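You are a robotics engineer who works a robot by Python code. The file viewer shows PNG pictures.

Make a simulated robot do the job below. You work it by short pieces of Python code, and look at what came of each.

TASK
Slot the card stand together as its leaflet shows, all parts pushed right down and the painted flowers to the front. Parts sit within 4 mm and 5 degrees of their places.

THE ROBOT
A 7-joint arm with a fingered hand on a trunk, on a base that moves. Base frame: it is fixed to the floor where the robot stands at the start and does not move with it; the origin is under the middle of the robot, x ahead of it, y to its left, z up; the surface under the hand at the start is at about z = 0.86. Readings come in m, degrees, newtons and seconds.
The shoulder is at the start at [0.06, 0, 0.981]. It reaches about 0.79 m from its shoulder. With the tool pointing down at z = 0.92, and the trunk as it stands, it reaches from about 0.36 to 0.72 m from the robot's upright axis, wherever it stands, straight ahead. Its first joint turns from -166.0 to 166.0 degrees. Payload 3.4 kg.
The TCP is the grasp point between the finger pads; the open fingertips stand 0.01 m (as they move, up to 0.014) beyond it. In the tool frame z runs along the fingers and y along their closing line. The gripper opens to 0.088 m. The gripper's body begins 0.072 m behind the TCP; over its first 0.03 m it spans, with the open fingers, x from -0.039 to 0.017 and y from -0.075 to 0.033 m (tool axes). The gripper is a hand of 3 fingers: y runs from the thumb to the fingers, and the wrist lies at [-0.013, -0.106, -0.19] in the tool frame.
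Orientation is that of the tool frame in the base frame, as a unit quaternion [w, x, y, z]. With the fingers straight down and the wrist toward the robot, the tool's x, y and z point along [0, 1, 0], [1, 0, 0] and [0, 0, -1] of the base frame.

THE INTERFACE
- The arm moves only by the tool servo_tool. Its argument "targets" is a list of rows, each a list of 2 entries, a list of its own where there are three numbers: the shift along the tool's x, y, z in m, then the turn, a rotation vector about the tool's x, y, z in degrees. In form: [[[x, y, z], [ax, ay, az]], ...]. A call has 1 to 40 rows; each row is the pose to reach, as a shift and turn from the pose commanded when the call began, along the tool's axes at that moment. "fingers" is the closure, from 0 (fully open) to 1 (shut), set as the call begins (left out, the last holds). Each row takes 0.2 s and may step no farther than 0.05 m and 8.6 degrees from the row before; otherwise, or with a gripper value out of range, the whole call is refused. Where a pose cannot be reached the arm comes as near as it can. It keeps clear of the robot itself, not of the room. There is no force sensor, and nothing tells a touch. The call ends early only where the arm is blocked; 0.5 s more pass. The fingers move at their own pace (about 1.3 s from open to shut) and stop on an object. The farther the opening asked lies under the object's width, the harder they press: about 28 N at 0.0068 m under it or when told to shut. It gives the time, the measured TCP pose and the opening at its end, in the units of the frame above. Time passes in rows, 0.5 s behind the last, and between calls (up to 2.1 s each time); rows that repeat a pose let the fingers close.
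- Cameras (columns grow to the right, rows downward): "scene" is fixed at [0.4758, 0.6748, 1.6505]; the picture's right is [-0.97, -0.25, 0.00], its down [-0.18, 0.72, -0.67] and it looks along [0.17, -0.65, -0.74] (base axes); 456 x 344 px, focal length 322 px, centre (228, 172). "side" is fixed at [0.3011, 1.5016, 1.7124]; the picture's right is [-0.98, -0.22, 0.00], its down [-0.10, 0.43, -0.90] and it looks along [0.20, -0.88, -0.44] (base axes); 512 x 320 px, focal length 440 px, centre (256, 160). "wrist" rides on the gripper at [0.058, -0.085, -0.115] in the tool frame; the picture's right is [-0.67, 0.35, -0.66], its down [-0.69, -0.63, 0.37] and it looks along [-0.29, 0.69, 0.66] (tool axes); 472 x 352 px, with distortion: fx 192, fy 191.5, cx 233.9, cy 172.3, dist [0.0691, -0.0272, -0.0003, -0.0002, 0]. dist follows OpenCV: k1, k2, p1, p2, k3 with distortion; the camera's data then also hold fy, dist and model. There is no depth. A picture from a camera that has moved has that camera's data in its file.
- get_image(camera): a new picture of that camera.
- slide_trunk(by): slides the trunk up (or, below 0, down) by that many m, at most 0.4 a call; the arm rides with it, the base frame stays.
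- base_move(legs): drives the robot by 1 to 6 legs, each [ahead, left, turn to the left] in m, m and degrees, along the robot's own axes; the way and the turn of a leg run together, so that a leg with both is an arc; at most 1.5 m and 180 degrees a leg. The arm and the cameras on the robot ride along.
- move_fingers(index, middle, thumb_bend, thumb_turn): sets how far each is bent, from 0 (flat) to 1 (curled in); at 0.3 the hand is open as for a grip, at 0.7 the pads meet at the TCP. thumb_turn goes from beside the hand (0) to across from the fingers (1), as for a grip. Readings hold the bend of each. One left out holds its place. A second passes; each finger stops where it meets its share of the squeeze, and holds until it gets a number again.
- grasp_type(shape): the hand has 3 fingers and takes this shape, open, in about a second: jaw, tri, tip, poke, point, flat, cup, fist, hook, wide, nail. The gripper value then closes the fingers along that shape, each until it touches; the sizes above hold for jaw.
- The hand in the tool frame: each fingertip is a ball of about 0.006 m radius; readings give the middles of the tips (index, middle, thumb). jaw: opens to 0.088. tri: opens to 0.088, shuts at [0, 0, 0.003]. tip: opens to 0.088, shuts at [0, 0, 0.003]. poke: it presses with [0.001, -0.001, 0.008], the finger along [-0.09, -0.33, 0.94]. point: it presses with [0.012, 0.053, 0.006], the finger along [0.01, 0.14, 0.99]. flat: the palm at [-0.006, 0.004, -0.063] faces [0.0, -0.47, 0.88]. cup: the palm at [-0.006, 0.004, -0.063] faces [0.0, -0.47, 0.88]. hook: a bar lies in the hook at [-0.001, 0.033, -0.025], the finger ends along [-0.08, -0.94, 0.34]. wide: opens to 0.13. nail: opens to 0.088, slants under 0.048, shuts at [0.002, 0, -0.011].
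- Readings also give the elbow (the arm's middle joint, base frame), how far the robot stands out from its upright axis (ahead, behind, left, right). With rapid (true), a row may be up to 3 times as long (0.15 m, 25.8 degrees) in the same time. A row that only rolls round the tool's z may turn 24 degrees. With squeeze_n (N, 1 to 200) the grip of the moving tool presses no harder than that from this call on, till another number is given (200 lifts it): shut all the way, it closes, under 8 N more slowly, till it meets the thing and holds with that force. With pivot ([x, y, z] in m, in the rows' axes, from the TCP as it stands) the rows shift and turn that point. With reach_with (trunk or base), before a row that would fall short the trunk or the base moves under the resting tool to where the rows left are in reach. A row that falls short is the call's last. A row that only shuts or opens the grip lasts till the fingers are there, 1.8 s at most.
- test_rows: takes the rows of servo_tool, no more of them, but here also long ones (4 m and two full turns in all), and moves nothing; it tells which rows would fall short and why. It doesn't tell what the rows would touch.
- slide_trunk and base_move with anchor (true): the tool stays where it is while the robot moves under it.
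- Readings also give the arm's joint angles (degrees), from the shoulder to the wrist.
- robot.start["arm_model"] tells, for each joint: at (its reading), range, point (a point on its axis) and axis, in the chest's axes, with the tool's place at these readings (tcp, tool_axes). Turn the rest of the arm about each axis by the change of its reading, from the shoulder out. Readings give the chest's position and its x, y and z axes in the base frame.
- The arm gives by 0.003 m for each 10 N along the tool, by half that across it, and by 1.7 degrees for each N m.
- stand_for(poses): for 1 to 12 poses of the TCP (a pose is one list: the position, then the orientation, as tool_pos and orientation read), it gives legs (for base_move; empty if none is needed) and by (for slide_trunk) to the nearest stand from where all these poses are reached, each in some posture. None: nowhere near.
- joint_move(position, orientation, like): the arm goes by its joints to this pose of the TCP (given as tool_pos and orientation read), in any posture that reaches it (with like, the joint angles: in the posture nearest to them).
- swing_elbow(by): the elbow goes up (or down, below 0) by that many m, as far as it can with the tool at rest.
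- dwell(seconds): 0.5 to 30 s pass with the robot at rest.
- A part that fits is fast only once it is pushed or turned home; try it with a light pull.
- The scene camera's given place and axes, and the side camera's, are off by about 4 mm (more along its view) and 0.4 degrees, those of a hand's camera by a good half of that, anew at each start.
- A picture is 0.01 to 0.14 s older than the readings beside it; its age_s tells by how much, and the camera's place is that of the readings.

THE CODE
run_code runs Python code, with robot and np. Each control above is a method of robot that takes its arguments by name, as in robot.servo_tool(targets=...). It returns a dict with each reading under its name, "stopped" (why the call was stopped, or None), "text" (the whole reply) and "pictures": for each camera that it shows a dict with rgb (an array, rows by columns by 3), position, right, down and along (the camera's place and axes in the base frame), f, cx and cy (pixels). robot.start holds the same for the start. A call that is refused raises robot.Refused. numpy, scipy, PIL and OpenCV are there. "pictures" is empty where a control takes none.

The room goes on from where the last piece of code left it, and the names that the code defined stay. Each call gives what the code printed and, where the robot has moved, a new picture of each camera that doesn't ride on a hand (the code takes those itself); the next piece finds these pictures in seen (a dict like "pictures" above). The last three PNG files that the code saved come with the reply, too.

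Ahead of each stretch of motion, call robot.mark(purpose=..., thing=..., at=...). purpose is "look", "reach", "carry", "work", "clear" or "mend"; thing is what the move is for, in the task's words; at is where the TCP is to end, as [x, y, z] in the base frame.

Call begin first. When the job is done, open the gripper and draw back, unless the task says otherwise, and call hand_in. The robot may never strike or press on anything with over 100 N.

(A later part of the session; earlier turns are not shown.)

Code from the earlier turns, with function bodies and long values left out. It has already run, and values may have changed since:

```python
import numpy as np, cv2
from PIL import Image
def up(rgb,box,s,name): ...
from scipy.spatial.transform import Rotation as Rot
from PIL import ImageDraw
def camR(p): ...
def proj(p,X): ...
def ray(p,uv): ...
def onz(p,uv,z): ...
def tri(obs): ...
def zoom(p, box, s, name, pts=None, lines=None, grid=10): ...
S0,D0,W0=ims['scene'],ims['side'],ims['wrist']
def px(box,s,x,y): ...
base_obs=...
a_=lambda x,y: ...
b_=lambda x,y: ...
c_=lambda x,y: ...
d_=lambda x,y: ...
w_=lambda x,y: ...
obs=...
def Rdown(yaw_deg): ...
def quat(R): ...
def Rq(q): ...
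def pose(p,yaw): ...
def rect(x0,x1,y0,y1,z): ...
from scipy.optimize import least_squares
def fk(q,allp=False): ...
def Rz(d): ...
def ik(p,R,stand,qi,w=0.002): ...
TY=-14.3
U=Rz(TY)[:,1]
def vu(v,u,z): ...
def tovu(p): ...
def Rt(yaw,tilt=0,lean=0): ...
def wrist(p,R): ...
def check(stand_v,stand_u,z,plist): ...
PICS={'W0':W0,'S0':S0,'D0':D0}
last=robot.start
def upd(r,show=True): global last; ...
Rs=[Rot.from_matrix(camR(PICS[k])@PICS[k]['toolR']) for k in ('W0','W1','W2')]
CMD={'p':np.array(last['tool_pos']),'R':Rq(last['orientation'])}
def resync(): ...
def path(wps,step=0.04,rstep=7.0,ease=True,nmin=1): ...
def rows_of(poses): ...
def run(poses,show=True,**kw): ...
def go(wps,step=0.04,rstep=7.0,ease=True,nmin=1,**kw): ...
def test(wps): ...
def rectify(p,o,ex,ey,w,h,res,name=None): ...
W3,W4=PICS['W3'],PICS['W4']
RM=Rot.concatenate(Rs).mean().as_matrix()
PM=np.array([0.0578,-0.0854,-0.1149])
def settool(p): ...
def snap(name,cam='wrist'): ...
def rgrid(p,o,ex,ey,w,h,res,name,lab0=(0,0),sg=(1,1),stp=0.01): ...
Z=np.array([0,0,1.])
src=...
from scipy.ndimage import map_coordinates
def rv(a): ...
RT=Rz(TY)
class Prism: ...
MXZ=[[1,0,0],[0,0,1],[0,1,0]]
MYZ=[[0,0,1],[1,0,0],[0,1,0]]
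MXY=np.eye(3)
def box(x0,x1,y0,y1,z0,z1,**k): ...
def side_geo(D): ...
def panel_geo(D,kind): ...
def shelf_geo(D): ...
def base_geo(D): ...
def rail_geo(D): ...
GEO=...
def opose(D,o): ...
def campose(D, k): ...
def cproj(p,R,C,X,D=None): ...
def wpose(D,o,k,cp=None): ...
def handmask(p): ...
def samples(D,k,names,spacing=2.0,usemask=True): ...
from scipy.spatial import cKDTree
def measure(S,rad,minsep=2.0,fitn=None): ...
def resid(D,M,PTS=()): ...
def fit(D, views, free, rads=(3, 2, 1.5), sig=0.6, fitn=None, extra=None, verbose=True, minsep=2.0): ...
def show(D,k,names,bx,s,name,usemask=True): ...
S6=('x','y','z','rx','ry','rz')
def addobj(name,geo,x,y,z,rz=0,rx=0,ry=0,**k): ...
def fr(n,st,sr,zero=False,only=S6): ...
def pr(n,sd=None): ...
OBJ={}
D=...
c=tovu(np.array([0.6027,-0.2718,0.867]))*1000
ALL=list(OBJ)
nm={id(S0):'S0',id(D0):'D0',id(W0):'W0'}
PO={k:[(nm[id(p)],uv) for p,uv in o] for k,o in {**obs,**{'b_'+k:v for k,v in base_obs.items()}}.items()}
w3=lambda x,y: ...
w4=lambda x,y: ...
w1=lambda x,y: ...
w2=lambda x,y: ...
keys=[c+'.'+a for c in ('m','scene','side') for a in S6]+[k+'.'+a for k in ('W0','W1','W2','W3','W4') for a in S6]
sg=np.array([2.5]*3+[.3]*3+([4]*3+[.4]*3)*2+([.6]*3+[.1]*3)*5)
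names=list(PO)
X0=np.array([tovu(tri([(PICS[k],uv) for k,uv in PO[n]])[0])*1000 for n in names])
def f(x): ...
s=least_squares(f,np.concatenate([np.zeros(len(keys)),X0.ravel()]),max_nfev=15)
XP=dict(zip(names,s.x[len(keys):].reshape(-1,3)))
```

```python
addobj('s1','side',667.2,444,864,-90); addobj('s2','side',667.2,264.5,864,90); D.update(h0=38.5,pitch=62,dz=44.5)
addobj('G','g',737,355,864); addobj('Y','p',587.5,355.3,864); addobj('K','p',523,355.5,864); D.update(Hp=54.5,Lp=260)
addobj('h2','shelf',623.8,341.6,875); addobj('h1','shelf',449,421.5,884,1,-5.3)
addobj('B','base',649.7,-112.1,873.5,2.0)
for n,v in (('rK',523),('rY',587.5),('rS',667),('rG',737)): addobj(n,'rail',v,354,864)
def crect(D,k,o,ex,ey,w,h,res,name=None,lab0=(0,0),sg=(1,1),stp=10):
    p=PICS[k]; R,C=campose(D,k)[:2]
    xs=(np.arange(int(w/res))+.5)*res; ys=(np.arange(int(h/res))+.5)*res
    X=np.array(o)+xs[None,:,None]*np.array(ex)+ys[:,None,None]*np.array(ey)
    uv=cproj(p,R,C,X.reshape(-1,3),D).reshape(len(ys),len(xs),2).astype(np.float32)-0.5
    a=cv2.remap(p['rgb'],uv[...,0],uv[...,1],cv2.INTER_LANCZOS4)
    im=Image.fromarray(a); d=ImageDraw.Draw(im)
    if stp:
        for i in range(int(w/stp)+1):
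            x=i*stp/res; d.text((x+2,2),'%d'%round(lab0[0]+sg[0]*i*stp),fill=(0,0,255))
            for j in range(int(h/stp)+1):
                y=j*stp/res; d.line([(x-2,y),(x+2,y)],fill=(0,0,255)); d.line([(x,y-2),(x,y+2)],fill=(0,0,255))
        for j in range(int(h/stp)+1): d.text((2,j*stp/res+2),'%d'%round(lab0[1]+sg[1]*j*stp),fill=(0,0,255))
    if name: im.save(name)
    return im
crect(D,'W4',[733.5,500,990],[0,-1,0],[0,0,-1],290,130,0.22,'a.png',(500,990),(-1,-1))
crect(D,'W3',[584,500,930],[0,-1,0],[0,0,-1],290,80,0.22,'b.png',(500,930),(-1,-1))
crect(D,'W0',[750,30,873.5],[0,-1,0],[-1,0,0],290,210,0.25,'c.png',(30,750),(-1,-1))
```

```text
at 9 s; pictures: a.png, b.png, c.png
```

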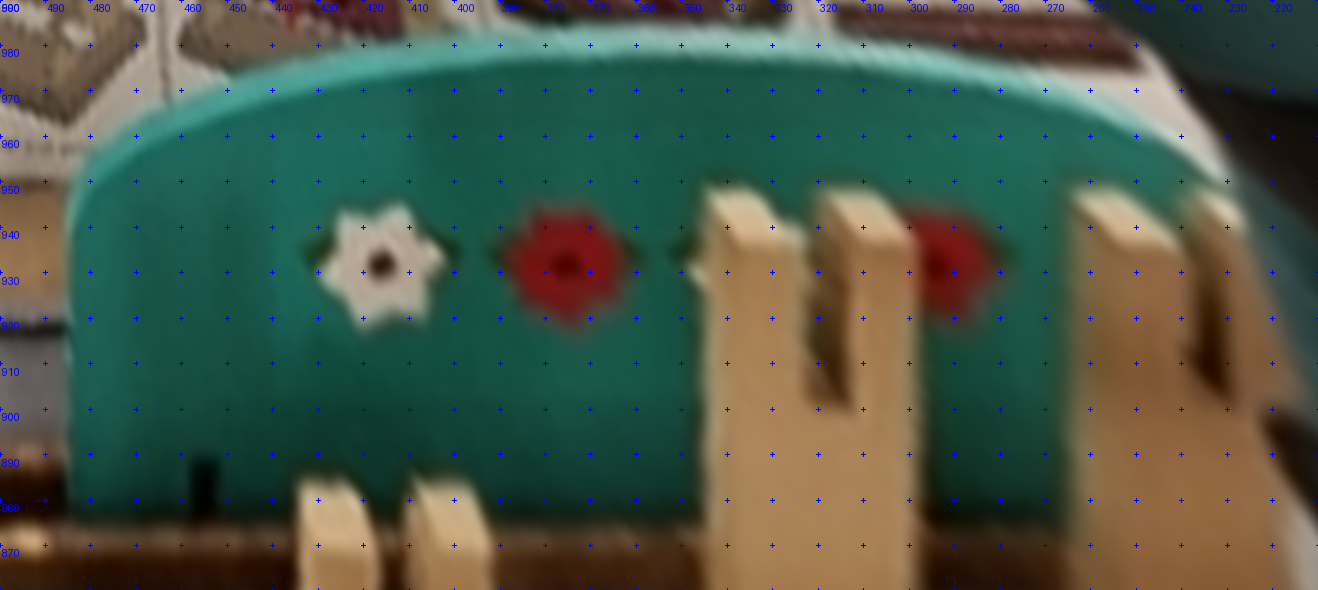

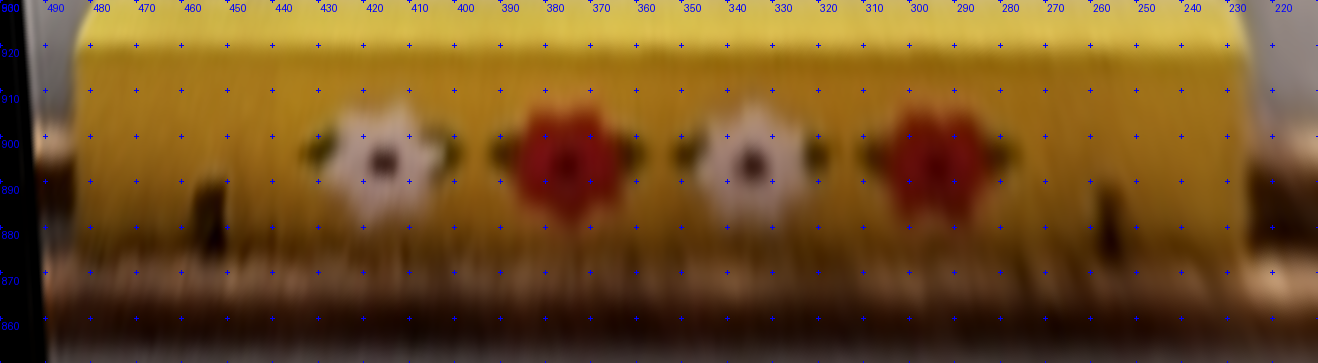

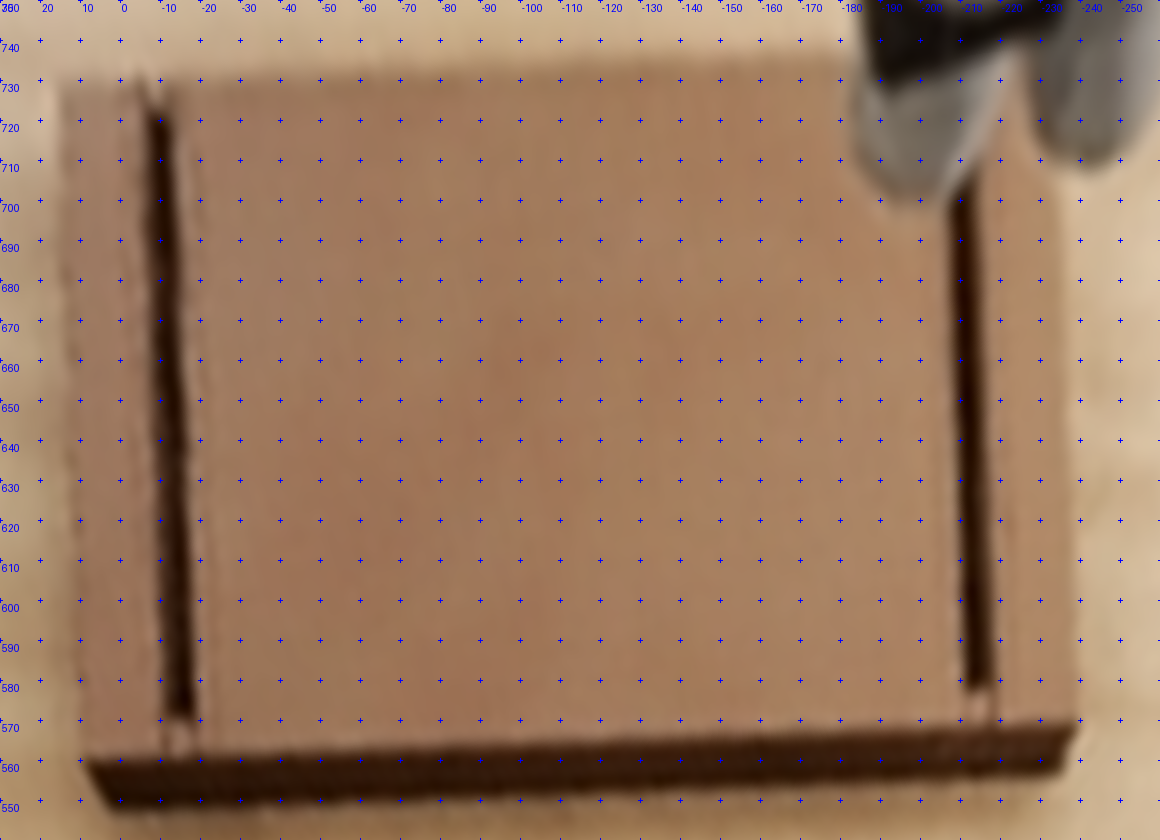

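```python
D.update(gs=200,nd=25,nw=7,gw=7.5,gl=153)
for i,y in enumerate([1,.96,.88,.75,.55,.3,0]): D['ga%d'%i]=77+36*np.sqrt(1-y*y)
D['ga0']=79
free={}
free.update(fr('m',2.5,.3,True)); free.update(fr('scene',4,.4,True)); free.update(fr('side',4,.4,True))
for k in ('W0','W1','W2','W3','W4'): free.update(fr(k,.6,.1,True))
for n in ('s1','s2','G','Y','K'): free.update(fr(n,3,1.5)); 
for n in ('s1','s2','G','Y','K'): free[n+'.z']=(864,0.3)
for n in ('h1','h2'): free.update(fr(n,3,2))
for n in ('B','rK','rY','rS','rG'): free.update(fr(n,3,1,only=('x','y','z','rz')))
for n in ('rK','rY','rS','rG'): free[n+'.z']=(864,0.3)
for k in 'pw pitch sw h0 hp dz sd ts Lp gs nw nd Hp tp Ws Ls Bx By Bt gw gl gxo Lr rg rw rh ga0 ga1 ga2 ga3 ga4 ga5 ga6'.split(): free[k]=(None,2)
for k in ('ch','cho'): free[k]=(None,.3)
views={k:ALL for k in ('W0','W1','W2','W3','W4','S0','D0')}
import time; t=time.time()
sd=fit(D,views,free,rads=(2.5,2,1.5,1.2)); print(time.time()-t)
for n in ['m','scene','side','W0','W1','W2','W3','W4']+ALL: pr(n,sd)
print({k:(round(D[k],2),round(sd[k],2)) for k in free if '.' not in k})
show(D,'W3',ALL,(0,20,280,330),4,'a.png'); show(D,'W4',ALL,(30,100,250,310),6,'b.png'); show(D,'S0',ALL,(100,90,330,330),5,'c.png')
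```

```text
n 5531 med|r| 0.073
10.655794143676758
m x=1.14(0.96) y=0.64(1.01) z=1.44(0.74) rx=-0.21(0.08) ry=0.21(0.09) rz=-0.19(0.08)
scene x=-0.66(2.24) y=3.21(1.78) z=3.21(2.15) rx=-0.42(0.12) ry=-0.05(0.13) rz=0.16(0.13)
side x=0.17(3.16) y=-1.05(3.21) z=0.64(3.56) rx=-0.18(0.11) ry=0.00(0.11) rz=-0.09(0.16)
W0 x=-0.43(0.47) y=-0.28(0.50) z=0.11(0.48) rx=-0.01(0.07) ry=0.05(0.07) rz=0.03(0.06)
W1 x=0.10(0.43) y=0.36(0.47) z=-0.15(0.47) rx=0.01(0.07) ry=0.06(0.06) rz=-0.03(0.06)
W2 x=0.72(0.44) y=0.02(0.49) z=0.09(0.47) rx=-0.08(0.06) ry=-0.02(0.06) rz=-0.03(0.05)
W3 x=-0.37(0.38) y=-0.04(0.39) z=0.15(0.38) rx=0.06(0.06) ry=-0.05(0.06) rz=-0.02(0.05)
W4 x=0.08(0.47) y=-0.17(0.47) z=-0.23(0.44) rx=0.02(0.07) ry=-0.02(0.06) rz=0.05(0.06)
s1 x=667.24(0.85) y=444.77(0.82) z=864.03(0.26) rx=0.09(0.13) ry=0.08(0.18) rz=-90.14(0.15)
s2 x=667.22(0.85) y=265.02(0.82) z=863.99(0.26) rx=-0.04(0.15) ry=-0.08(0.21) rz=89.96(0.16)
G x=737.72(1.22) y=354.79(0.86) z=863.97(0.29) rx=0.43(0.48) ry=-0.12(0.64) rz=0.39(0.36)
Y x=587.58(0.85) y=354.93(0.80) z=863.95(0.27) rx=-0.03(0.16) ry=-0.10(0.39) rz=-0.12(0.10)
K x=522.97(0.90) y=355.15(0.86) z=864.06(0.27) rx=-0.04(0.25) ry=-0.18(0.47) rz=-0.11(0.12)
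h2 x=623.51(0.84) y=341.79(0.88) z=876.63(0.62) rx=0.12(0.34) ry=-0.94(1.50) rz=-0.09(0.18)
h1 x=448.81(0.90) y=421.35(0.88) z=884.17(1.35) rx=-4.73(0.62) ry=-1.46(1.57) rz=1.09(0.20)
B x=648.67(0.99) y=-111.73(0.88) z=874.92(0.54) rx=0.00 ry=0.00 rz=2.13(0.10)
rK x=522.59(0.81) y=352.89(1.61) z=863.71(0.25) rx=0.00 ry=0.00 rz=-0.11(0.08)
rY x=587.07(0.81) y=353.60(1.36) z=864.24(0.25) rx=0.00 ry=0.00 rz=-0.15(0.09)
rS x=666.90(0.83) y=355.20(0.93) z=864.03(0.27) rx=0.00 ry=0.00 rz=-0.14(0.09)
rG x=736.57(0.90) y=354.93(0.92) z=863.97(0.29) rx=0.00 ry=0.00 rz=-0.12(0.12)
{'pw': (26.05, np.float64(0.14)), 'pitch': (61.82, np.float64(0.13)), 'sw': (6.5, np.float64(0.21)), 'h0': (39.36, np.float64(0.56)), 'hp': (29.72, np.float64(0.3)), 'dz': (45.15, np.float64(0.26)), 'sd': (24.61, np.float64(0.43)), 'ts': (6.21, np.float64(0.12)), 'Lp': (259.16, np.float64(0.46)), 'gs': (199.68, np.float64(0.39)), 'nw': (6.92, np.float64(0.48)), 'nd': (24.61, np.float64(0.9)), 'Hp': (55.08, np.float64(0.41)), 'tp': (6.17, np.float64(0.06)), 'Ws': (34.96, np.float64(0.19)), 'Ls': (249.31, np.float64(0.67)), 'Bx': (169.5, np.float64(0.4)), 'By': (248.47, np.float64(0.48)), 'Bt': (17.57, np.float64(0.24)), 'gw': (6.99, np.float64(0.29)), 'gl': (152.78, np.float64(1.83)), 'gxo': (0.44, np.float64(1.15)), 'Lr': (348.55, np.float64(0.89)), 'rg': (9.81, np.float64(0.14)), 'rw': (2.66, np.float64(0.09)), 'rh': (11.32, np.float64(0.36)), 'ga0': (78.33, np.float64(1.59)), 'ga1': (85.64, np.float64(1.21)), 'ga2': (93.04, np.float64(0.86)), 'ga3': (100.62, np.float64(0.77)), 'ga4': (107.47, np.float64(0.75)), 'ga5': (112.0, np.float64(0.79)), 'ga6': (113.93, np.float64(0.82)), 'ch': (1.01, np.float64(0.25)), 'cho': (0.07, np.float64(0.16))}
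at 9 s; pictures: a.png, b.png, c.png
```

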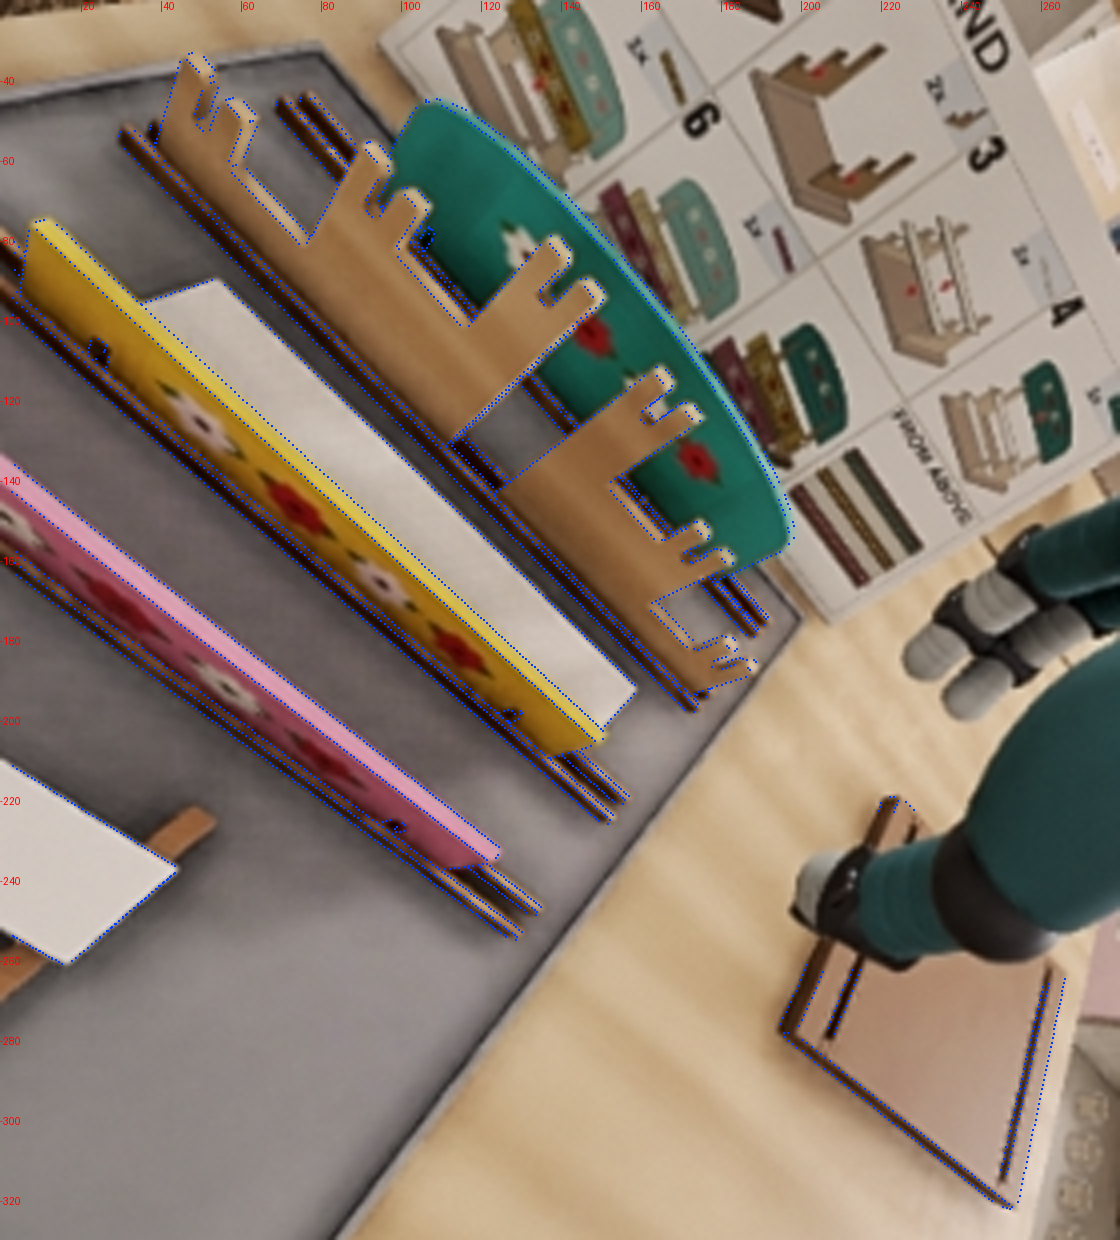

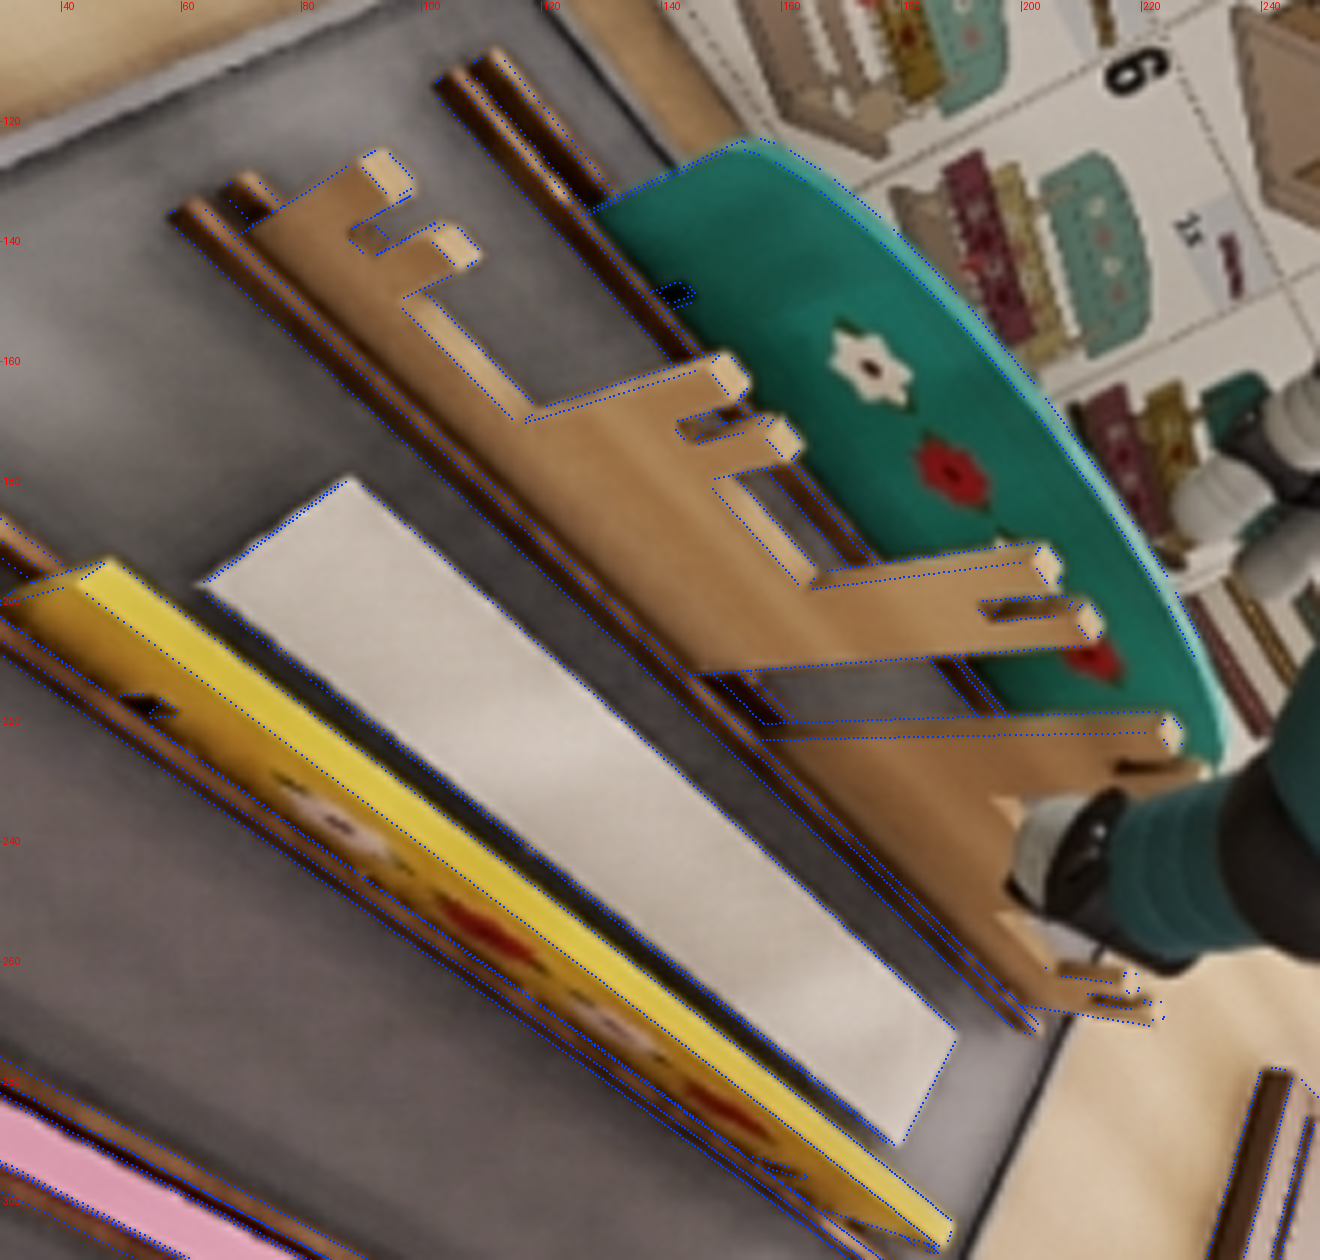

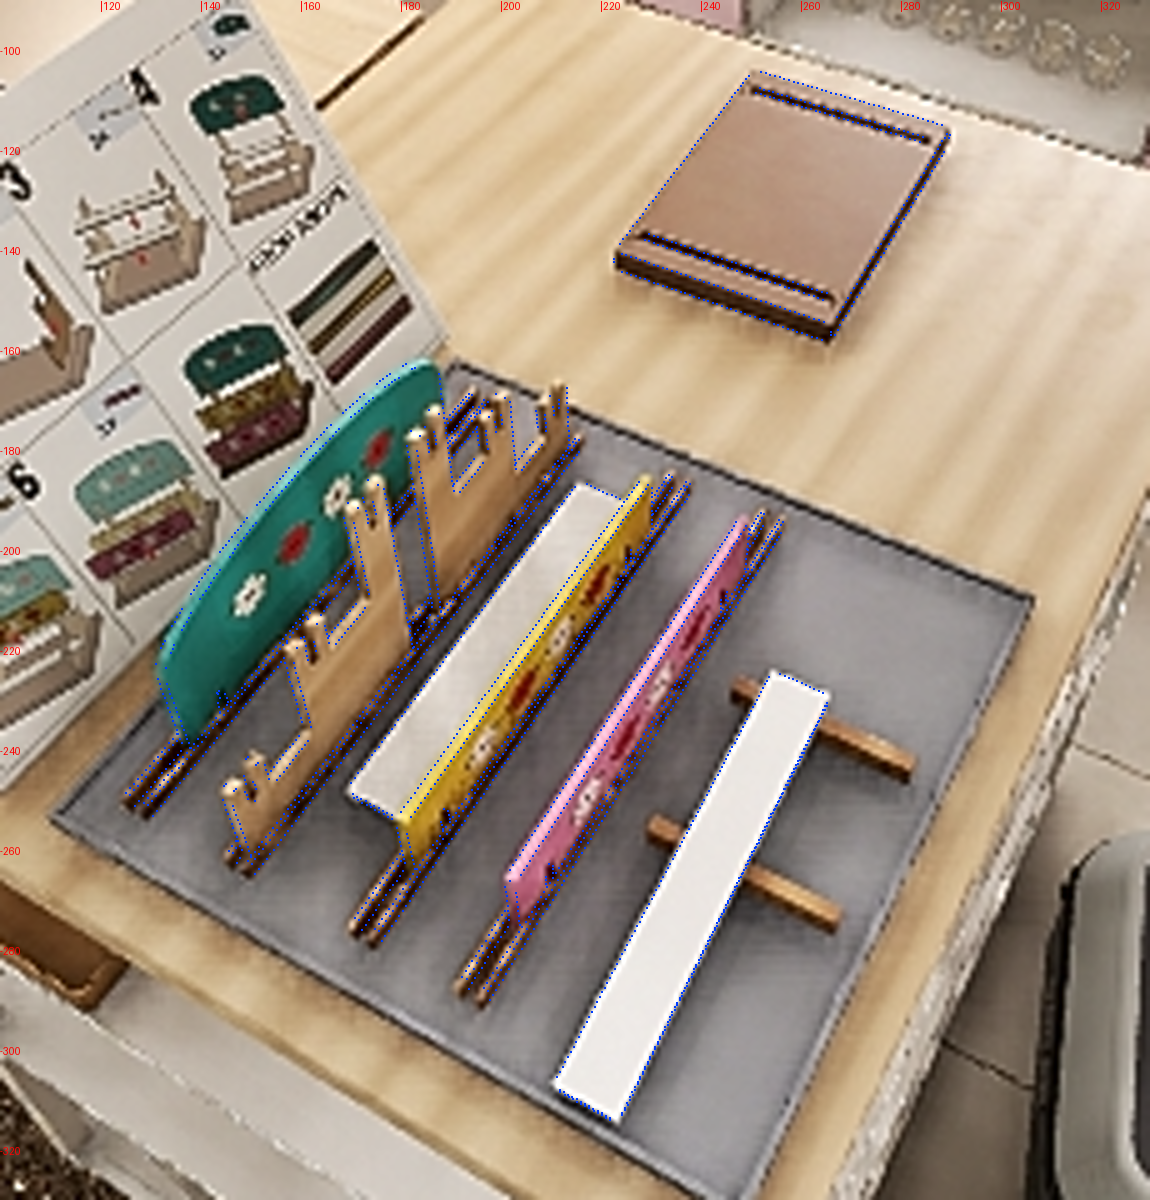

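```python
def mm(v,u,z): return vu(v/1000,u/1000,z/1000)
R1=Rt(TY-0.1,-20)
G1=mm(667.2,438,940)
robot.mark(purpose='reach',thing='first side piece',at=[float(x) for x in G1])
go([(mm(662,462,1035),R1),(G1-R1[:,2]*0.05,R1)],step=0.03)
snap('W5'); snap('S5','scene'); snap('D5','side')
views['W5']=ALL; free.update(fr('W5',.6,.1,True))
sd=fit(D,views,free,rads=(2,1.2))
for n in ['m','W5','s1','s2','h2']: pr(n,sd)
print(campose(D,'W5')[3],tovu(CMD['p'])*1000)
print({k:round(D[k],2) for k in free if '.' not in k})
show(D,'W5',ALL,(20,80,330,352),4,'a.png'); zoom(PICS['D5'],(180,110,270,230),9,'b.png'); zoom(PICS['S5'],(120,150,230,270),9,'c.png')
```

```text
t 11.3 stop None pos [0.7614 0.2725 0.9912] vu [0.6705 0.4521 0.9912] q [0.107, 0.779, 0.603, -0.137] open 0.044 
  joints [-19.1, 57.5, 29.3, 50.8, -67.2, 64.5, 49.9] robot [0.0999, 0.2009, -14.3] chest [0.0986, 0.2015, 1.1014] 
  tips [[0.0051, 0.0284, 0.0038], [-0.0091, 0.0282, 0.0033], [-0.0008, -0.0292, 0.003]] bend [0.5, 0.5, 0.5, 1.0]
  rows 6 err vu mm [ 3.3 -3.   4.2] rot(tool) [-0.05 -0.01  0.12]
n 6969 med|r| 0.094
m x=1.65(0.89) y=-0.04(0.94) z=1.93(0.63) rx=-0.20(0.07) ry=0.10(0.08) rz=-0.19(0.07)
W5 x=-0.10(0.42) y=-0.18(0.40) z=0.27(0.40) rx=0.02(0.06) ry=-0.11(0.05) rz=0.09(0.05)
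s1 x=667.78(0.82) y=444.70(0.80) z=863.96(0.24) rx=-0.06(0.11) ry=0.01(0.12) rz=-90.03(0.10)
s2 x=667.47(0.81) y=264.91(0.81) z=864.02(0.24) rx=-0.03(0.13) ry=0.00(0.12) rz=89.92(0.10)
h2 x=623.80(0.81) y=341.65(0.84) z=875.40(0.53) rx=0.10(0.26) ry=-1.47(1.39) rz=-0.13(0.12)
[670.4399 452.6713 989.9788] [667.2298 455.101  986.9846]
{'pw': 25.91, 'pitch': 61.97, 'sw': 6.51, 'h0': 38.09, 'hp': 29.9, 'dz': 44.79, 'sd': 24.76, 'ts': 5.9, 'Lp': 259.41, 'gs': 199.99, 'nw': 7.28, 'nd': 24.87, 'Hp': 55.2, 'tp': 6.23, 'Ws': 34.98, 'Ls': 249.66, 'Bx': 169.98, 'By': 248.93, 'Bt': 17.6, 'gw': 6.98, 'gl': 152.82, 'gxo': 0.37, 'Lr': 348.99, 'rg': 9.67, 'rw': 2.61, 'rh': 12.49, 'ga0': 76.86, 'ga1': 84.46, 'ga2': 92.38, 'ga3': 100.25, 'ga4': 107.4, 'ga5': 111.97, 'ga6': 114.01, 'ch': 1.39, 'cho': -0.1}
at 11 s; pictures: scene, side, a.png, b.png, c.png
```

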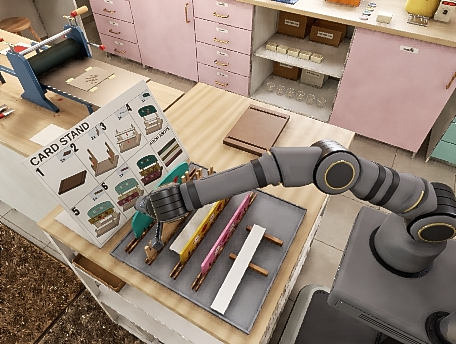

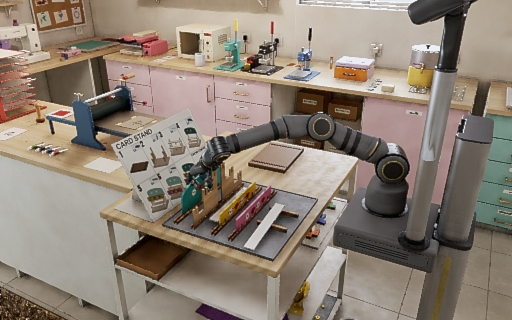

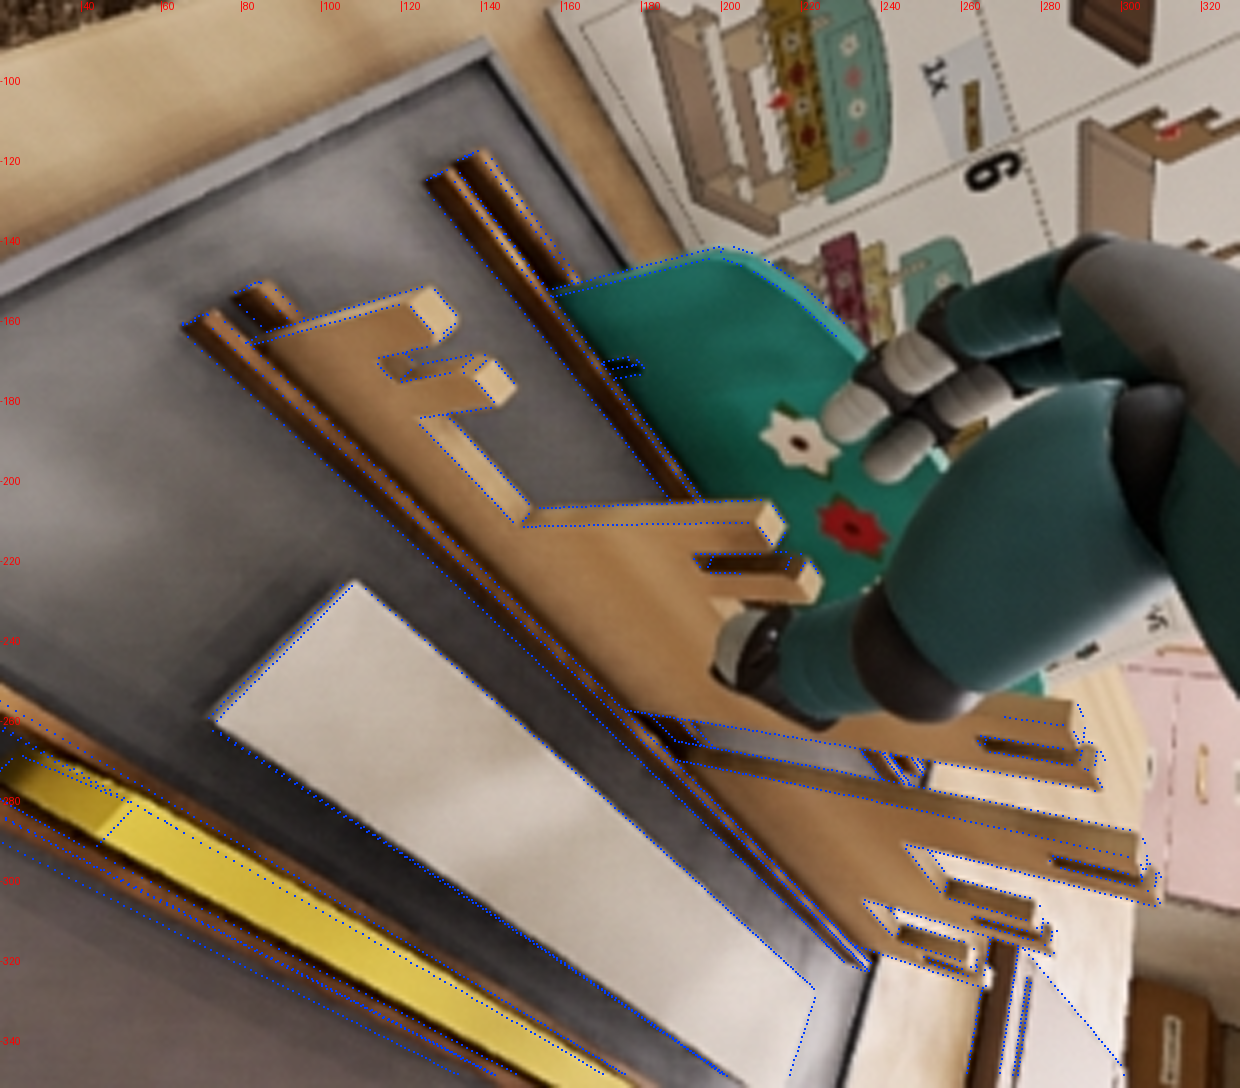

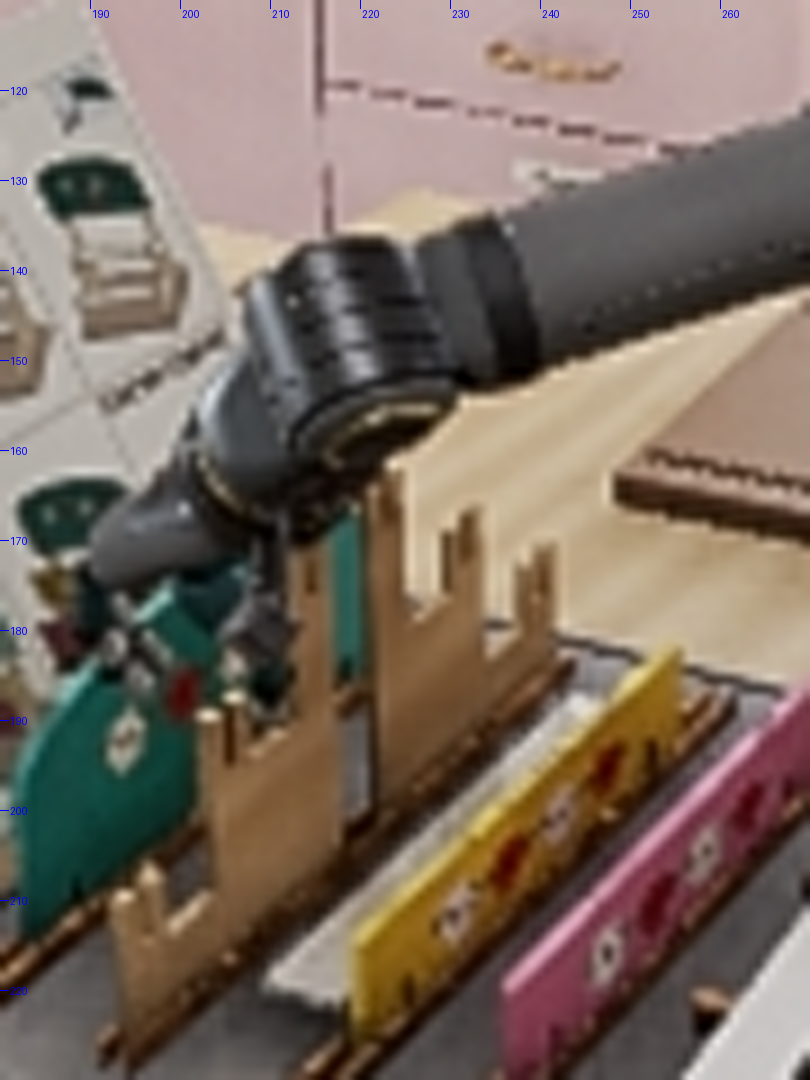

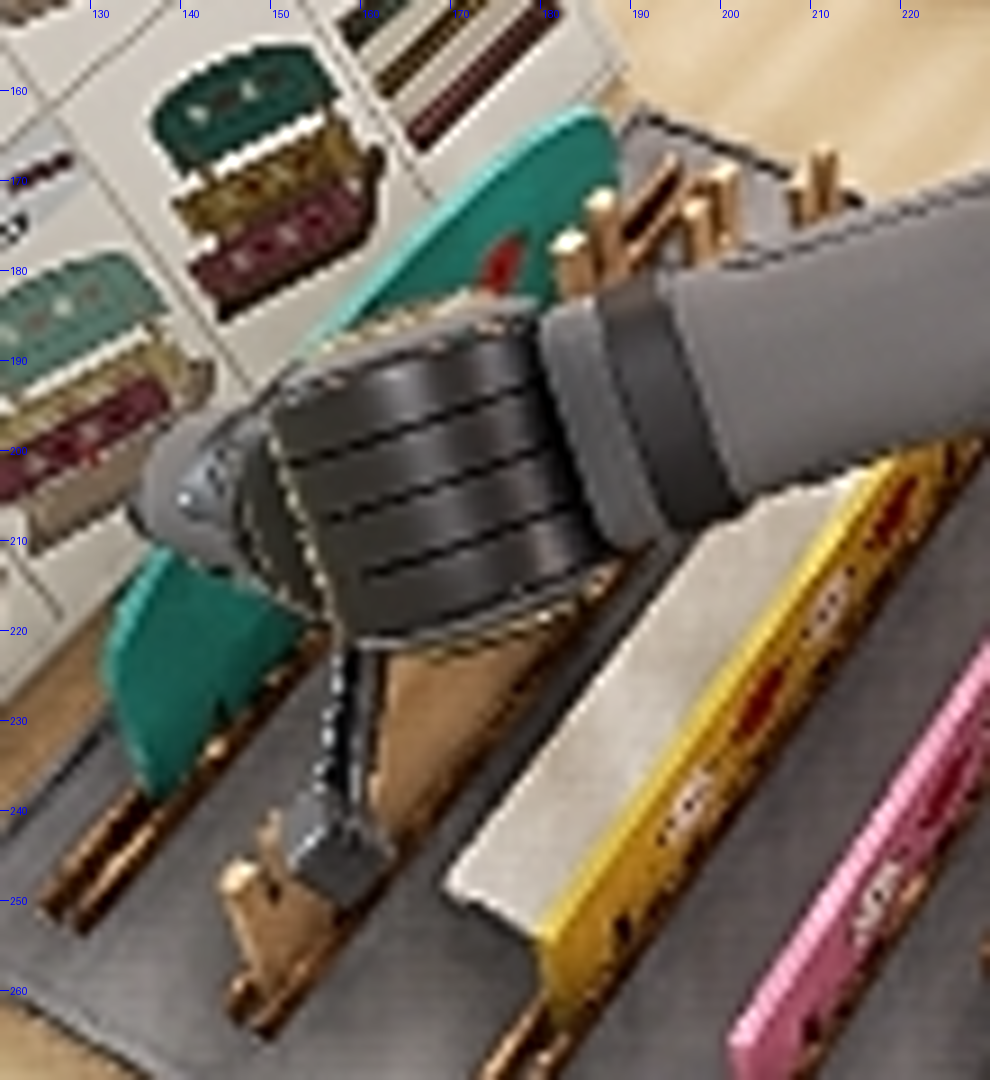

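```python
def syncv(k):
    cp=campose(D,k); CMD['p']=RT@cp[3]/1000; CMD['R']=RT@cp[2]
syncv('W5')
R1=Rt(TY,-20); G1=mm(668.0,438,940)
go([(G1,R1)],step=0.02)
snap('W6'); views['W6']=ALL; free.update(fr('W6',.6,.1,True))
sd=fit(D,views,free,rads=(2,1.2))
for n in ['m','W6','s1']: pr(n,sd)
def rel(k,n):
    cp=campose(D,k); Ro,to=wpose(D,OBJ[n],k,cp); return cp[2].T@Ro,cp[2].T@(to-cp[3])
Rr,tr=rel('W6','s1'); print(campose(D,'W6')[3],Rr,tr,'plane y at tcp',(Rr[:,1]@tr)/Rr[1,1])
show(D,'W6',ALL,(20,80,400,352),3,'a.png')
```

```text
t 12.5 stop None pos [0.7556 0.2608 0.9397] vu [0.6678 0.4394 0.9397] q [0.108, 0.776, 0.606, -0.137] open 0.044 
  joints [-17.6, 58.0, 26.2, 59.1, -69.6, 57.6, 56.6] robot [0.0999, 0.2009, -14.3] chest [0.0986, 0.2014, 1.1014] 
  tips [[0.0051, 0.0284, 0.0038], [-0.0091, 0.0282, 0.0033], [-0.0008, -0.0292, 0.003]] bend [0.5, 0.5, 0.5, 1.0]
  rows 4 err vu mm [-0.2  1.4 -0.3] rot(tool) [-0.18 -0.09 -0.24]
n 8529 med|r| 0.096
m x=0.71(0.85) y=0.05(0.90) z=0.30(0.56) rx=-0.18(0.07) ry=0.21(0.07) rz=-0.17(0.06)
W6 x=0.09(0.35) y=0.18(0.34) z=0.46(0.34) rx=-0.02(0.06) ry=0.02(0.05) rz=-0.02(0.05)
s1 x=667.21(0.81) y=444.59(0.80) z=864.09(0.24) rx=0.03(0.10) ry=0.07(0.11) rz=-90.06(0.09)
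[667.0092 439.0862 939.9663] [[-0.9385 -0.0047 -0.3452]
 [-0.0048  1.     -0.0007]
 [ 0.3452  0.001  -0.9385]] [31.3112  0.3597 69.3306] plane y at tcp 0.280695096703387
at 12 s; pictures: scene, side, a.png
```

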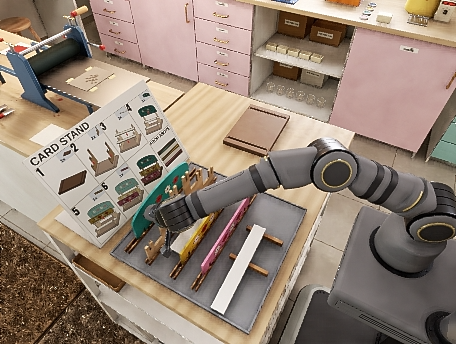

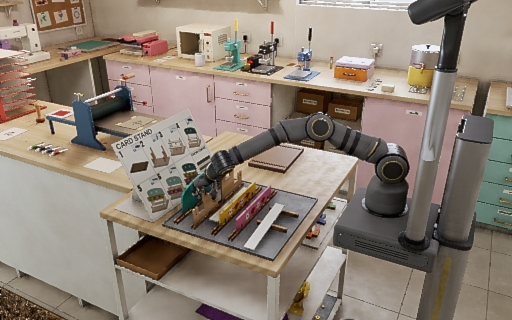

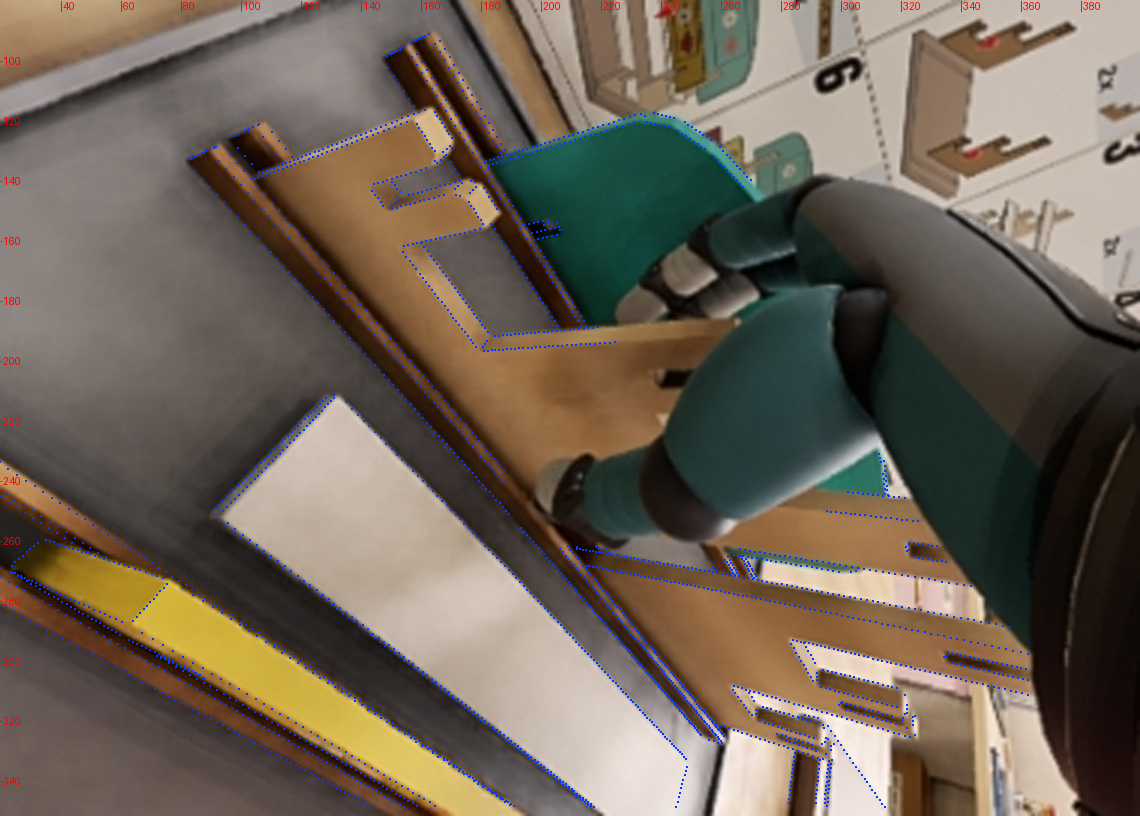

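```python
def hold(n=1,**kw): return run([(CMD['p'],CMD['R'])]*n,**kw)
hold(1,fingers=1.0,squeeze_n=28)
snap('W7')
def inhand(name,geo,Rr,tr):
    addobj(name,geo,*tr,parent='tool',R0=Rr)
inhand('s1h','side',Rr,tr)
REST=[n for n in ALL if n!='s1']
def camfree(k): return fr(k,.6,.1,True)
f2={**camfree('W7'),**fr('s1h',2,2)}
sd2=fit(D,{'W7':REST+['s1h']},f2,rads=(3,2,1.2)); pr('W7',sd2); pr('s1h',sd2)
def wrep(k,n):
    Ro,to=wpose(D,OBJ[n],k); e=Rot.from_matrix(Ro).as_euler('ZYX',degrees=True); print(n,'in',k,'pos',np.round(to,2),'yaw,pitch,roll',np.round(e,2)); return Ro,to
wrep('W7','s1h'); wrep('W6','s1')
show(D,'W7',REST+['s1h'],(60,80,400,352),4,'a.png')
```

```text
t 14.7 stop None pos [0.7557 0.2609 0.9397] vu [0.6678 0.4395 0.9397] q [0.108, 0.776, 0.606, -0.137] open 0.0008 
  joints [-17.6, 58.0, 26.3, 59.1, -69.6, 57.6, 56.6] robot [0.0999, 0.2009, -14.3] chest [0.0986, 0.2015, 1.1013] 
  tips [[0.0039, 0.0048, 0.0035], [-0.0082, 0.0055, 0.004], [-0.0004, -0.0083, 0.0025]] bend [0.7, 0.7, 0.68, 1.0]
  rows 1 err vu mm [-0.2  1.5 -0.3] rot(tool) [-0.18 -0.09 -0.24]
n 1523 med|r| 0.163
W7 x=0.08(0.03) y=0.18(0.05) z=0.56(0.07) rx=-0.00(0.03) ry=0.04(0.02) rz=-0.04(0.01)
s1h x=30.44(0.28) y=-0.11(0.33) z=69.39(0.59) rx=0.46(0.14) ry=-0.30(0.22) rz=0.18(0.18)
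s1h in W7 pos [666.63 443.89 864.51] yaw,pitch,roll [-90.37  -0.25  -0.47]
s1 in W6 pos [667.21 444.59 864.09] yaw,pitch,roll [-90.06   0.03  -0.07]
at 15 s; pictures: scene, side, a.png
```

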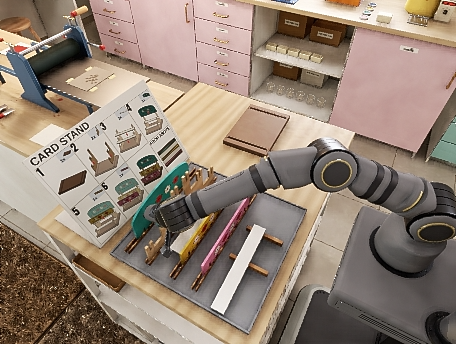

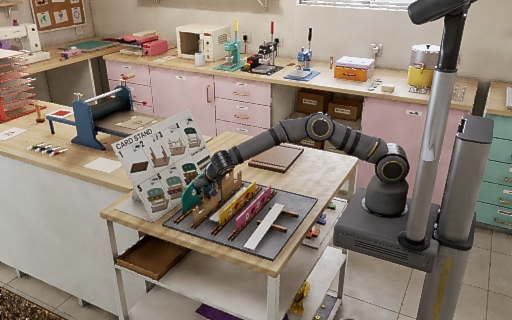

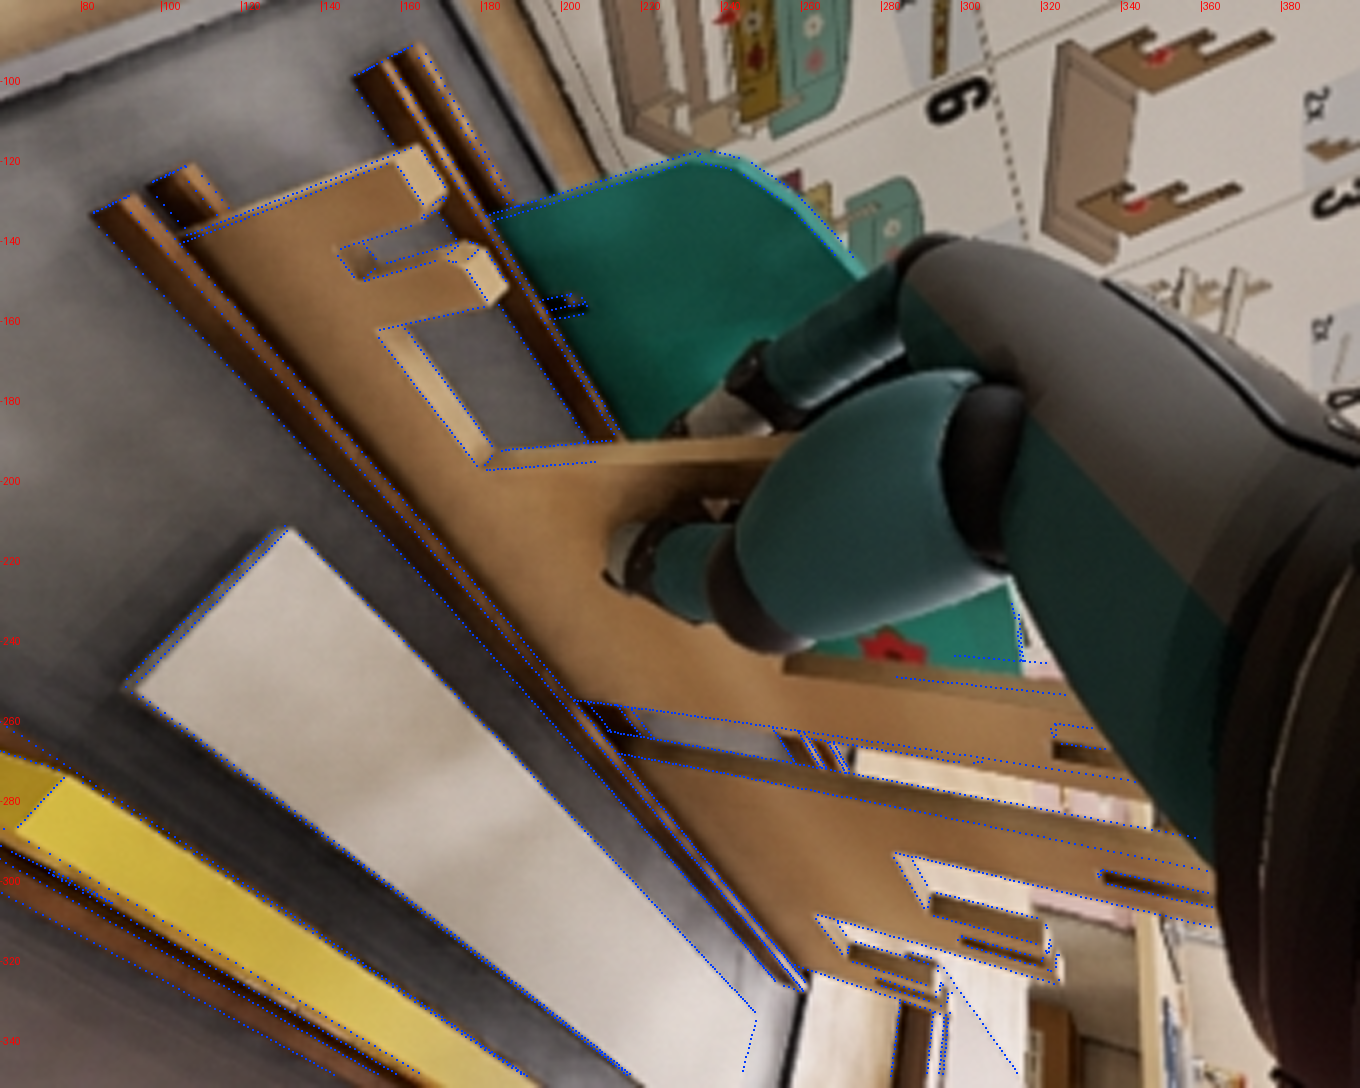

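```python
def trial(k,names,n,free,inits,rads=(4,3,2,1.2)):
    best=None; base=dict(D)
    for ini in inits:
        D.update(base); 
        for a,v in ini.items(): D[n+'.'+a]+=v
        fit(D,{k:names},free,rads=rads,fitn=[n],verbose=False)
        r=np.concatenate(resid(D,fit.M)); sc=np.sum(np.exp(-(r/0.3)**2))
        print(ini,round(sc,1),len(r),[round(D[n+'.'+a],2) for a in S6])
        if best is None or sc>best[0]: best=(sc,dict(D))
    D.update(best[1])
trial('W7',REST+['s1h'],'s1h',fr('s1h',3,3),[{},{'rx':-1.5},{'rx':-3,'y':1},{'rx':-1.5,'rz':1.5}])
wrep('W7','s1h'); Rr,tr=rel('W7','s1h'); print('plane y at tcp',(Rr[:,1]@tr)/Rr[1,1],Rr)
show(D,'W7',REST+['s1h'],(80,100,380,320),4,'a.png',usemask=False)
```

```text
{} 94.1 203 [30.4, -0.12, 69.35, 0.44, -0.33, 0.19]
{'rx': -1.5} 204.6 291 [31.39, 0.4, 68.79, -0.78, 0.35, 0.8]
{'rx': -3, 'y': 1} 204.6 291 [31.38, 0.41, 68.8, -0.79, 0.35, 0.81]
{'rx': -1.5, 'rz': 1.5} 204.6 291 [31.38, 0.41, 68.8, -0.78, 0.35, 0.81]
s1h in W7 pos [667.13 444.99 864.74] yaw,pitch,roll [-90.52   0.42   0.9 ]
plane y at tcp -1.0519550083065996 [[-0.9362 -0.0187 -0.3509]
 [-0.0132  0.9997 -0.0183]
 [ 0.3512 -0.0125 -0.9362]]
at 15 s; pictures: a.png
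```

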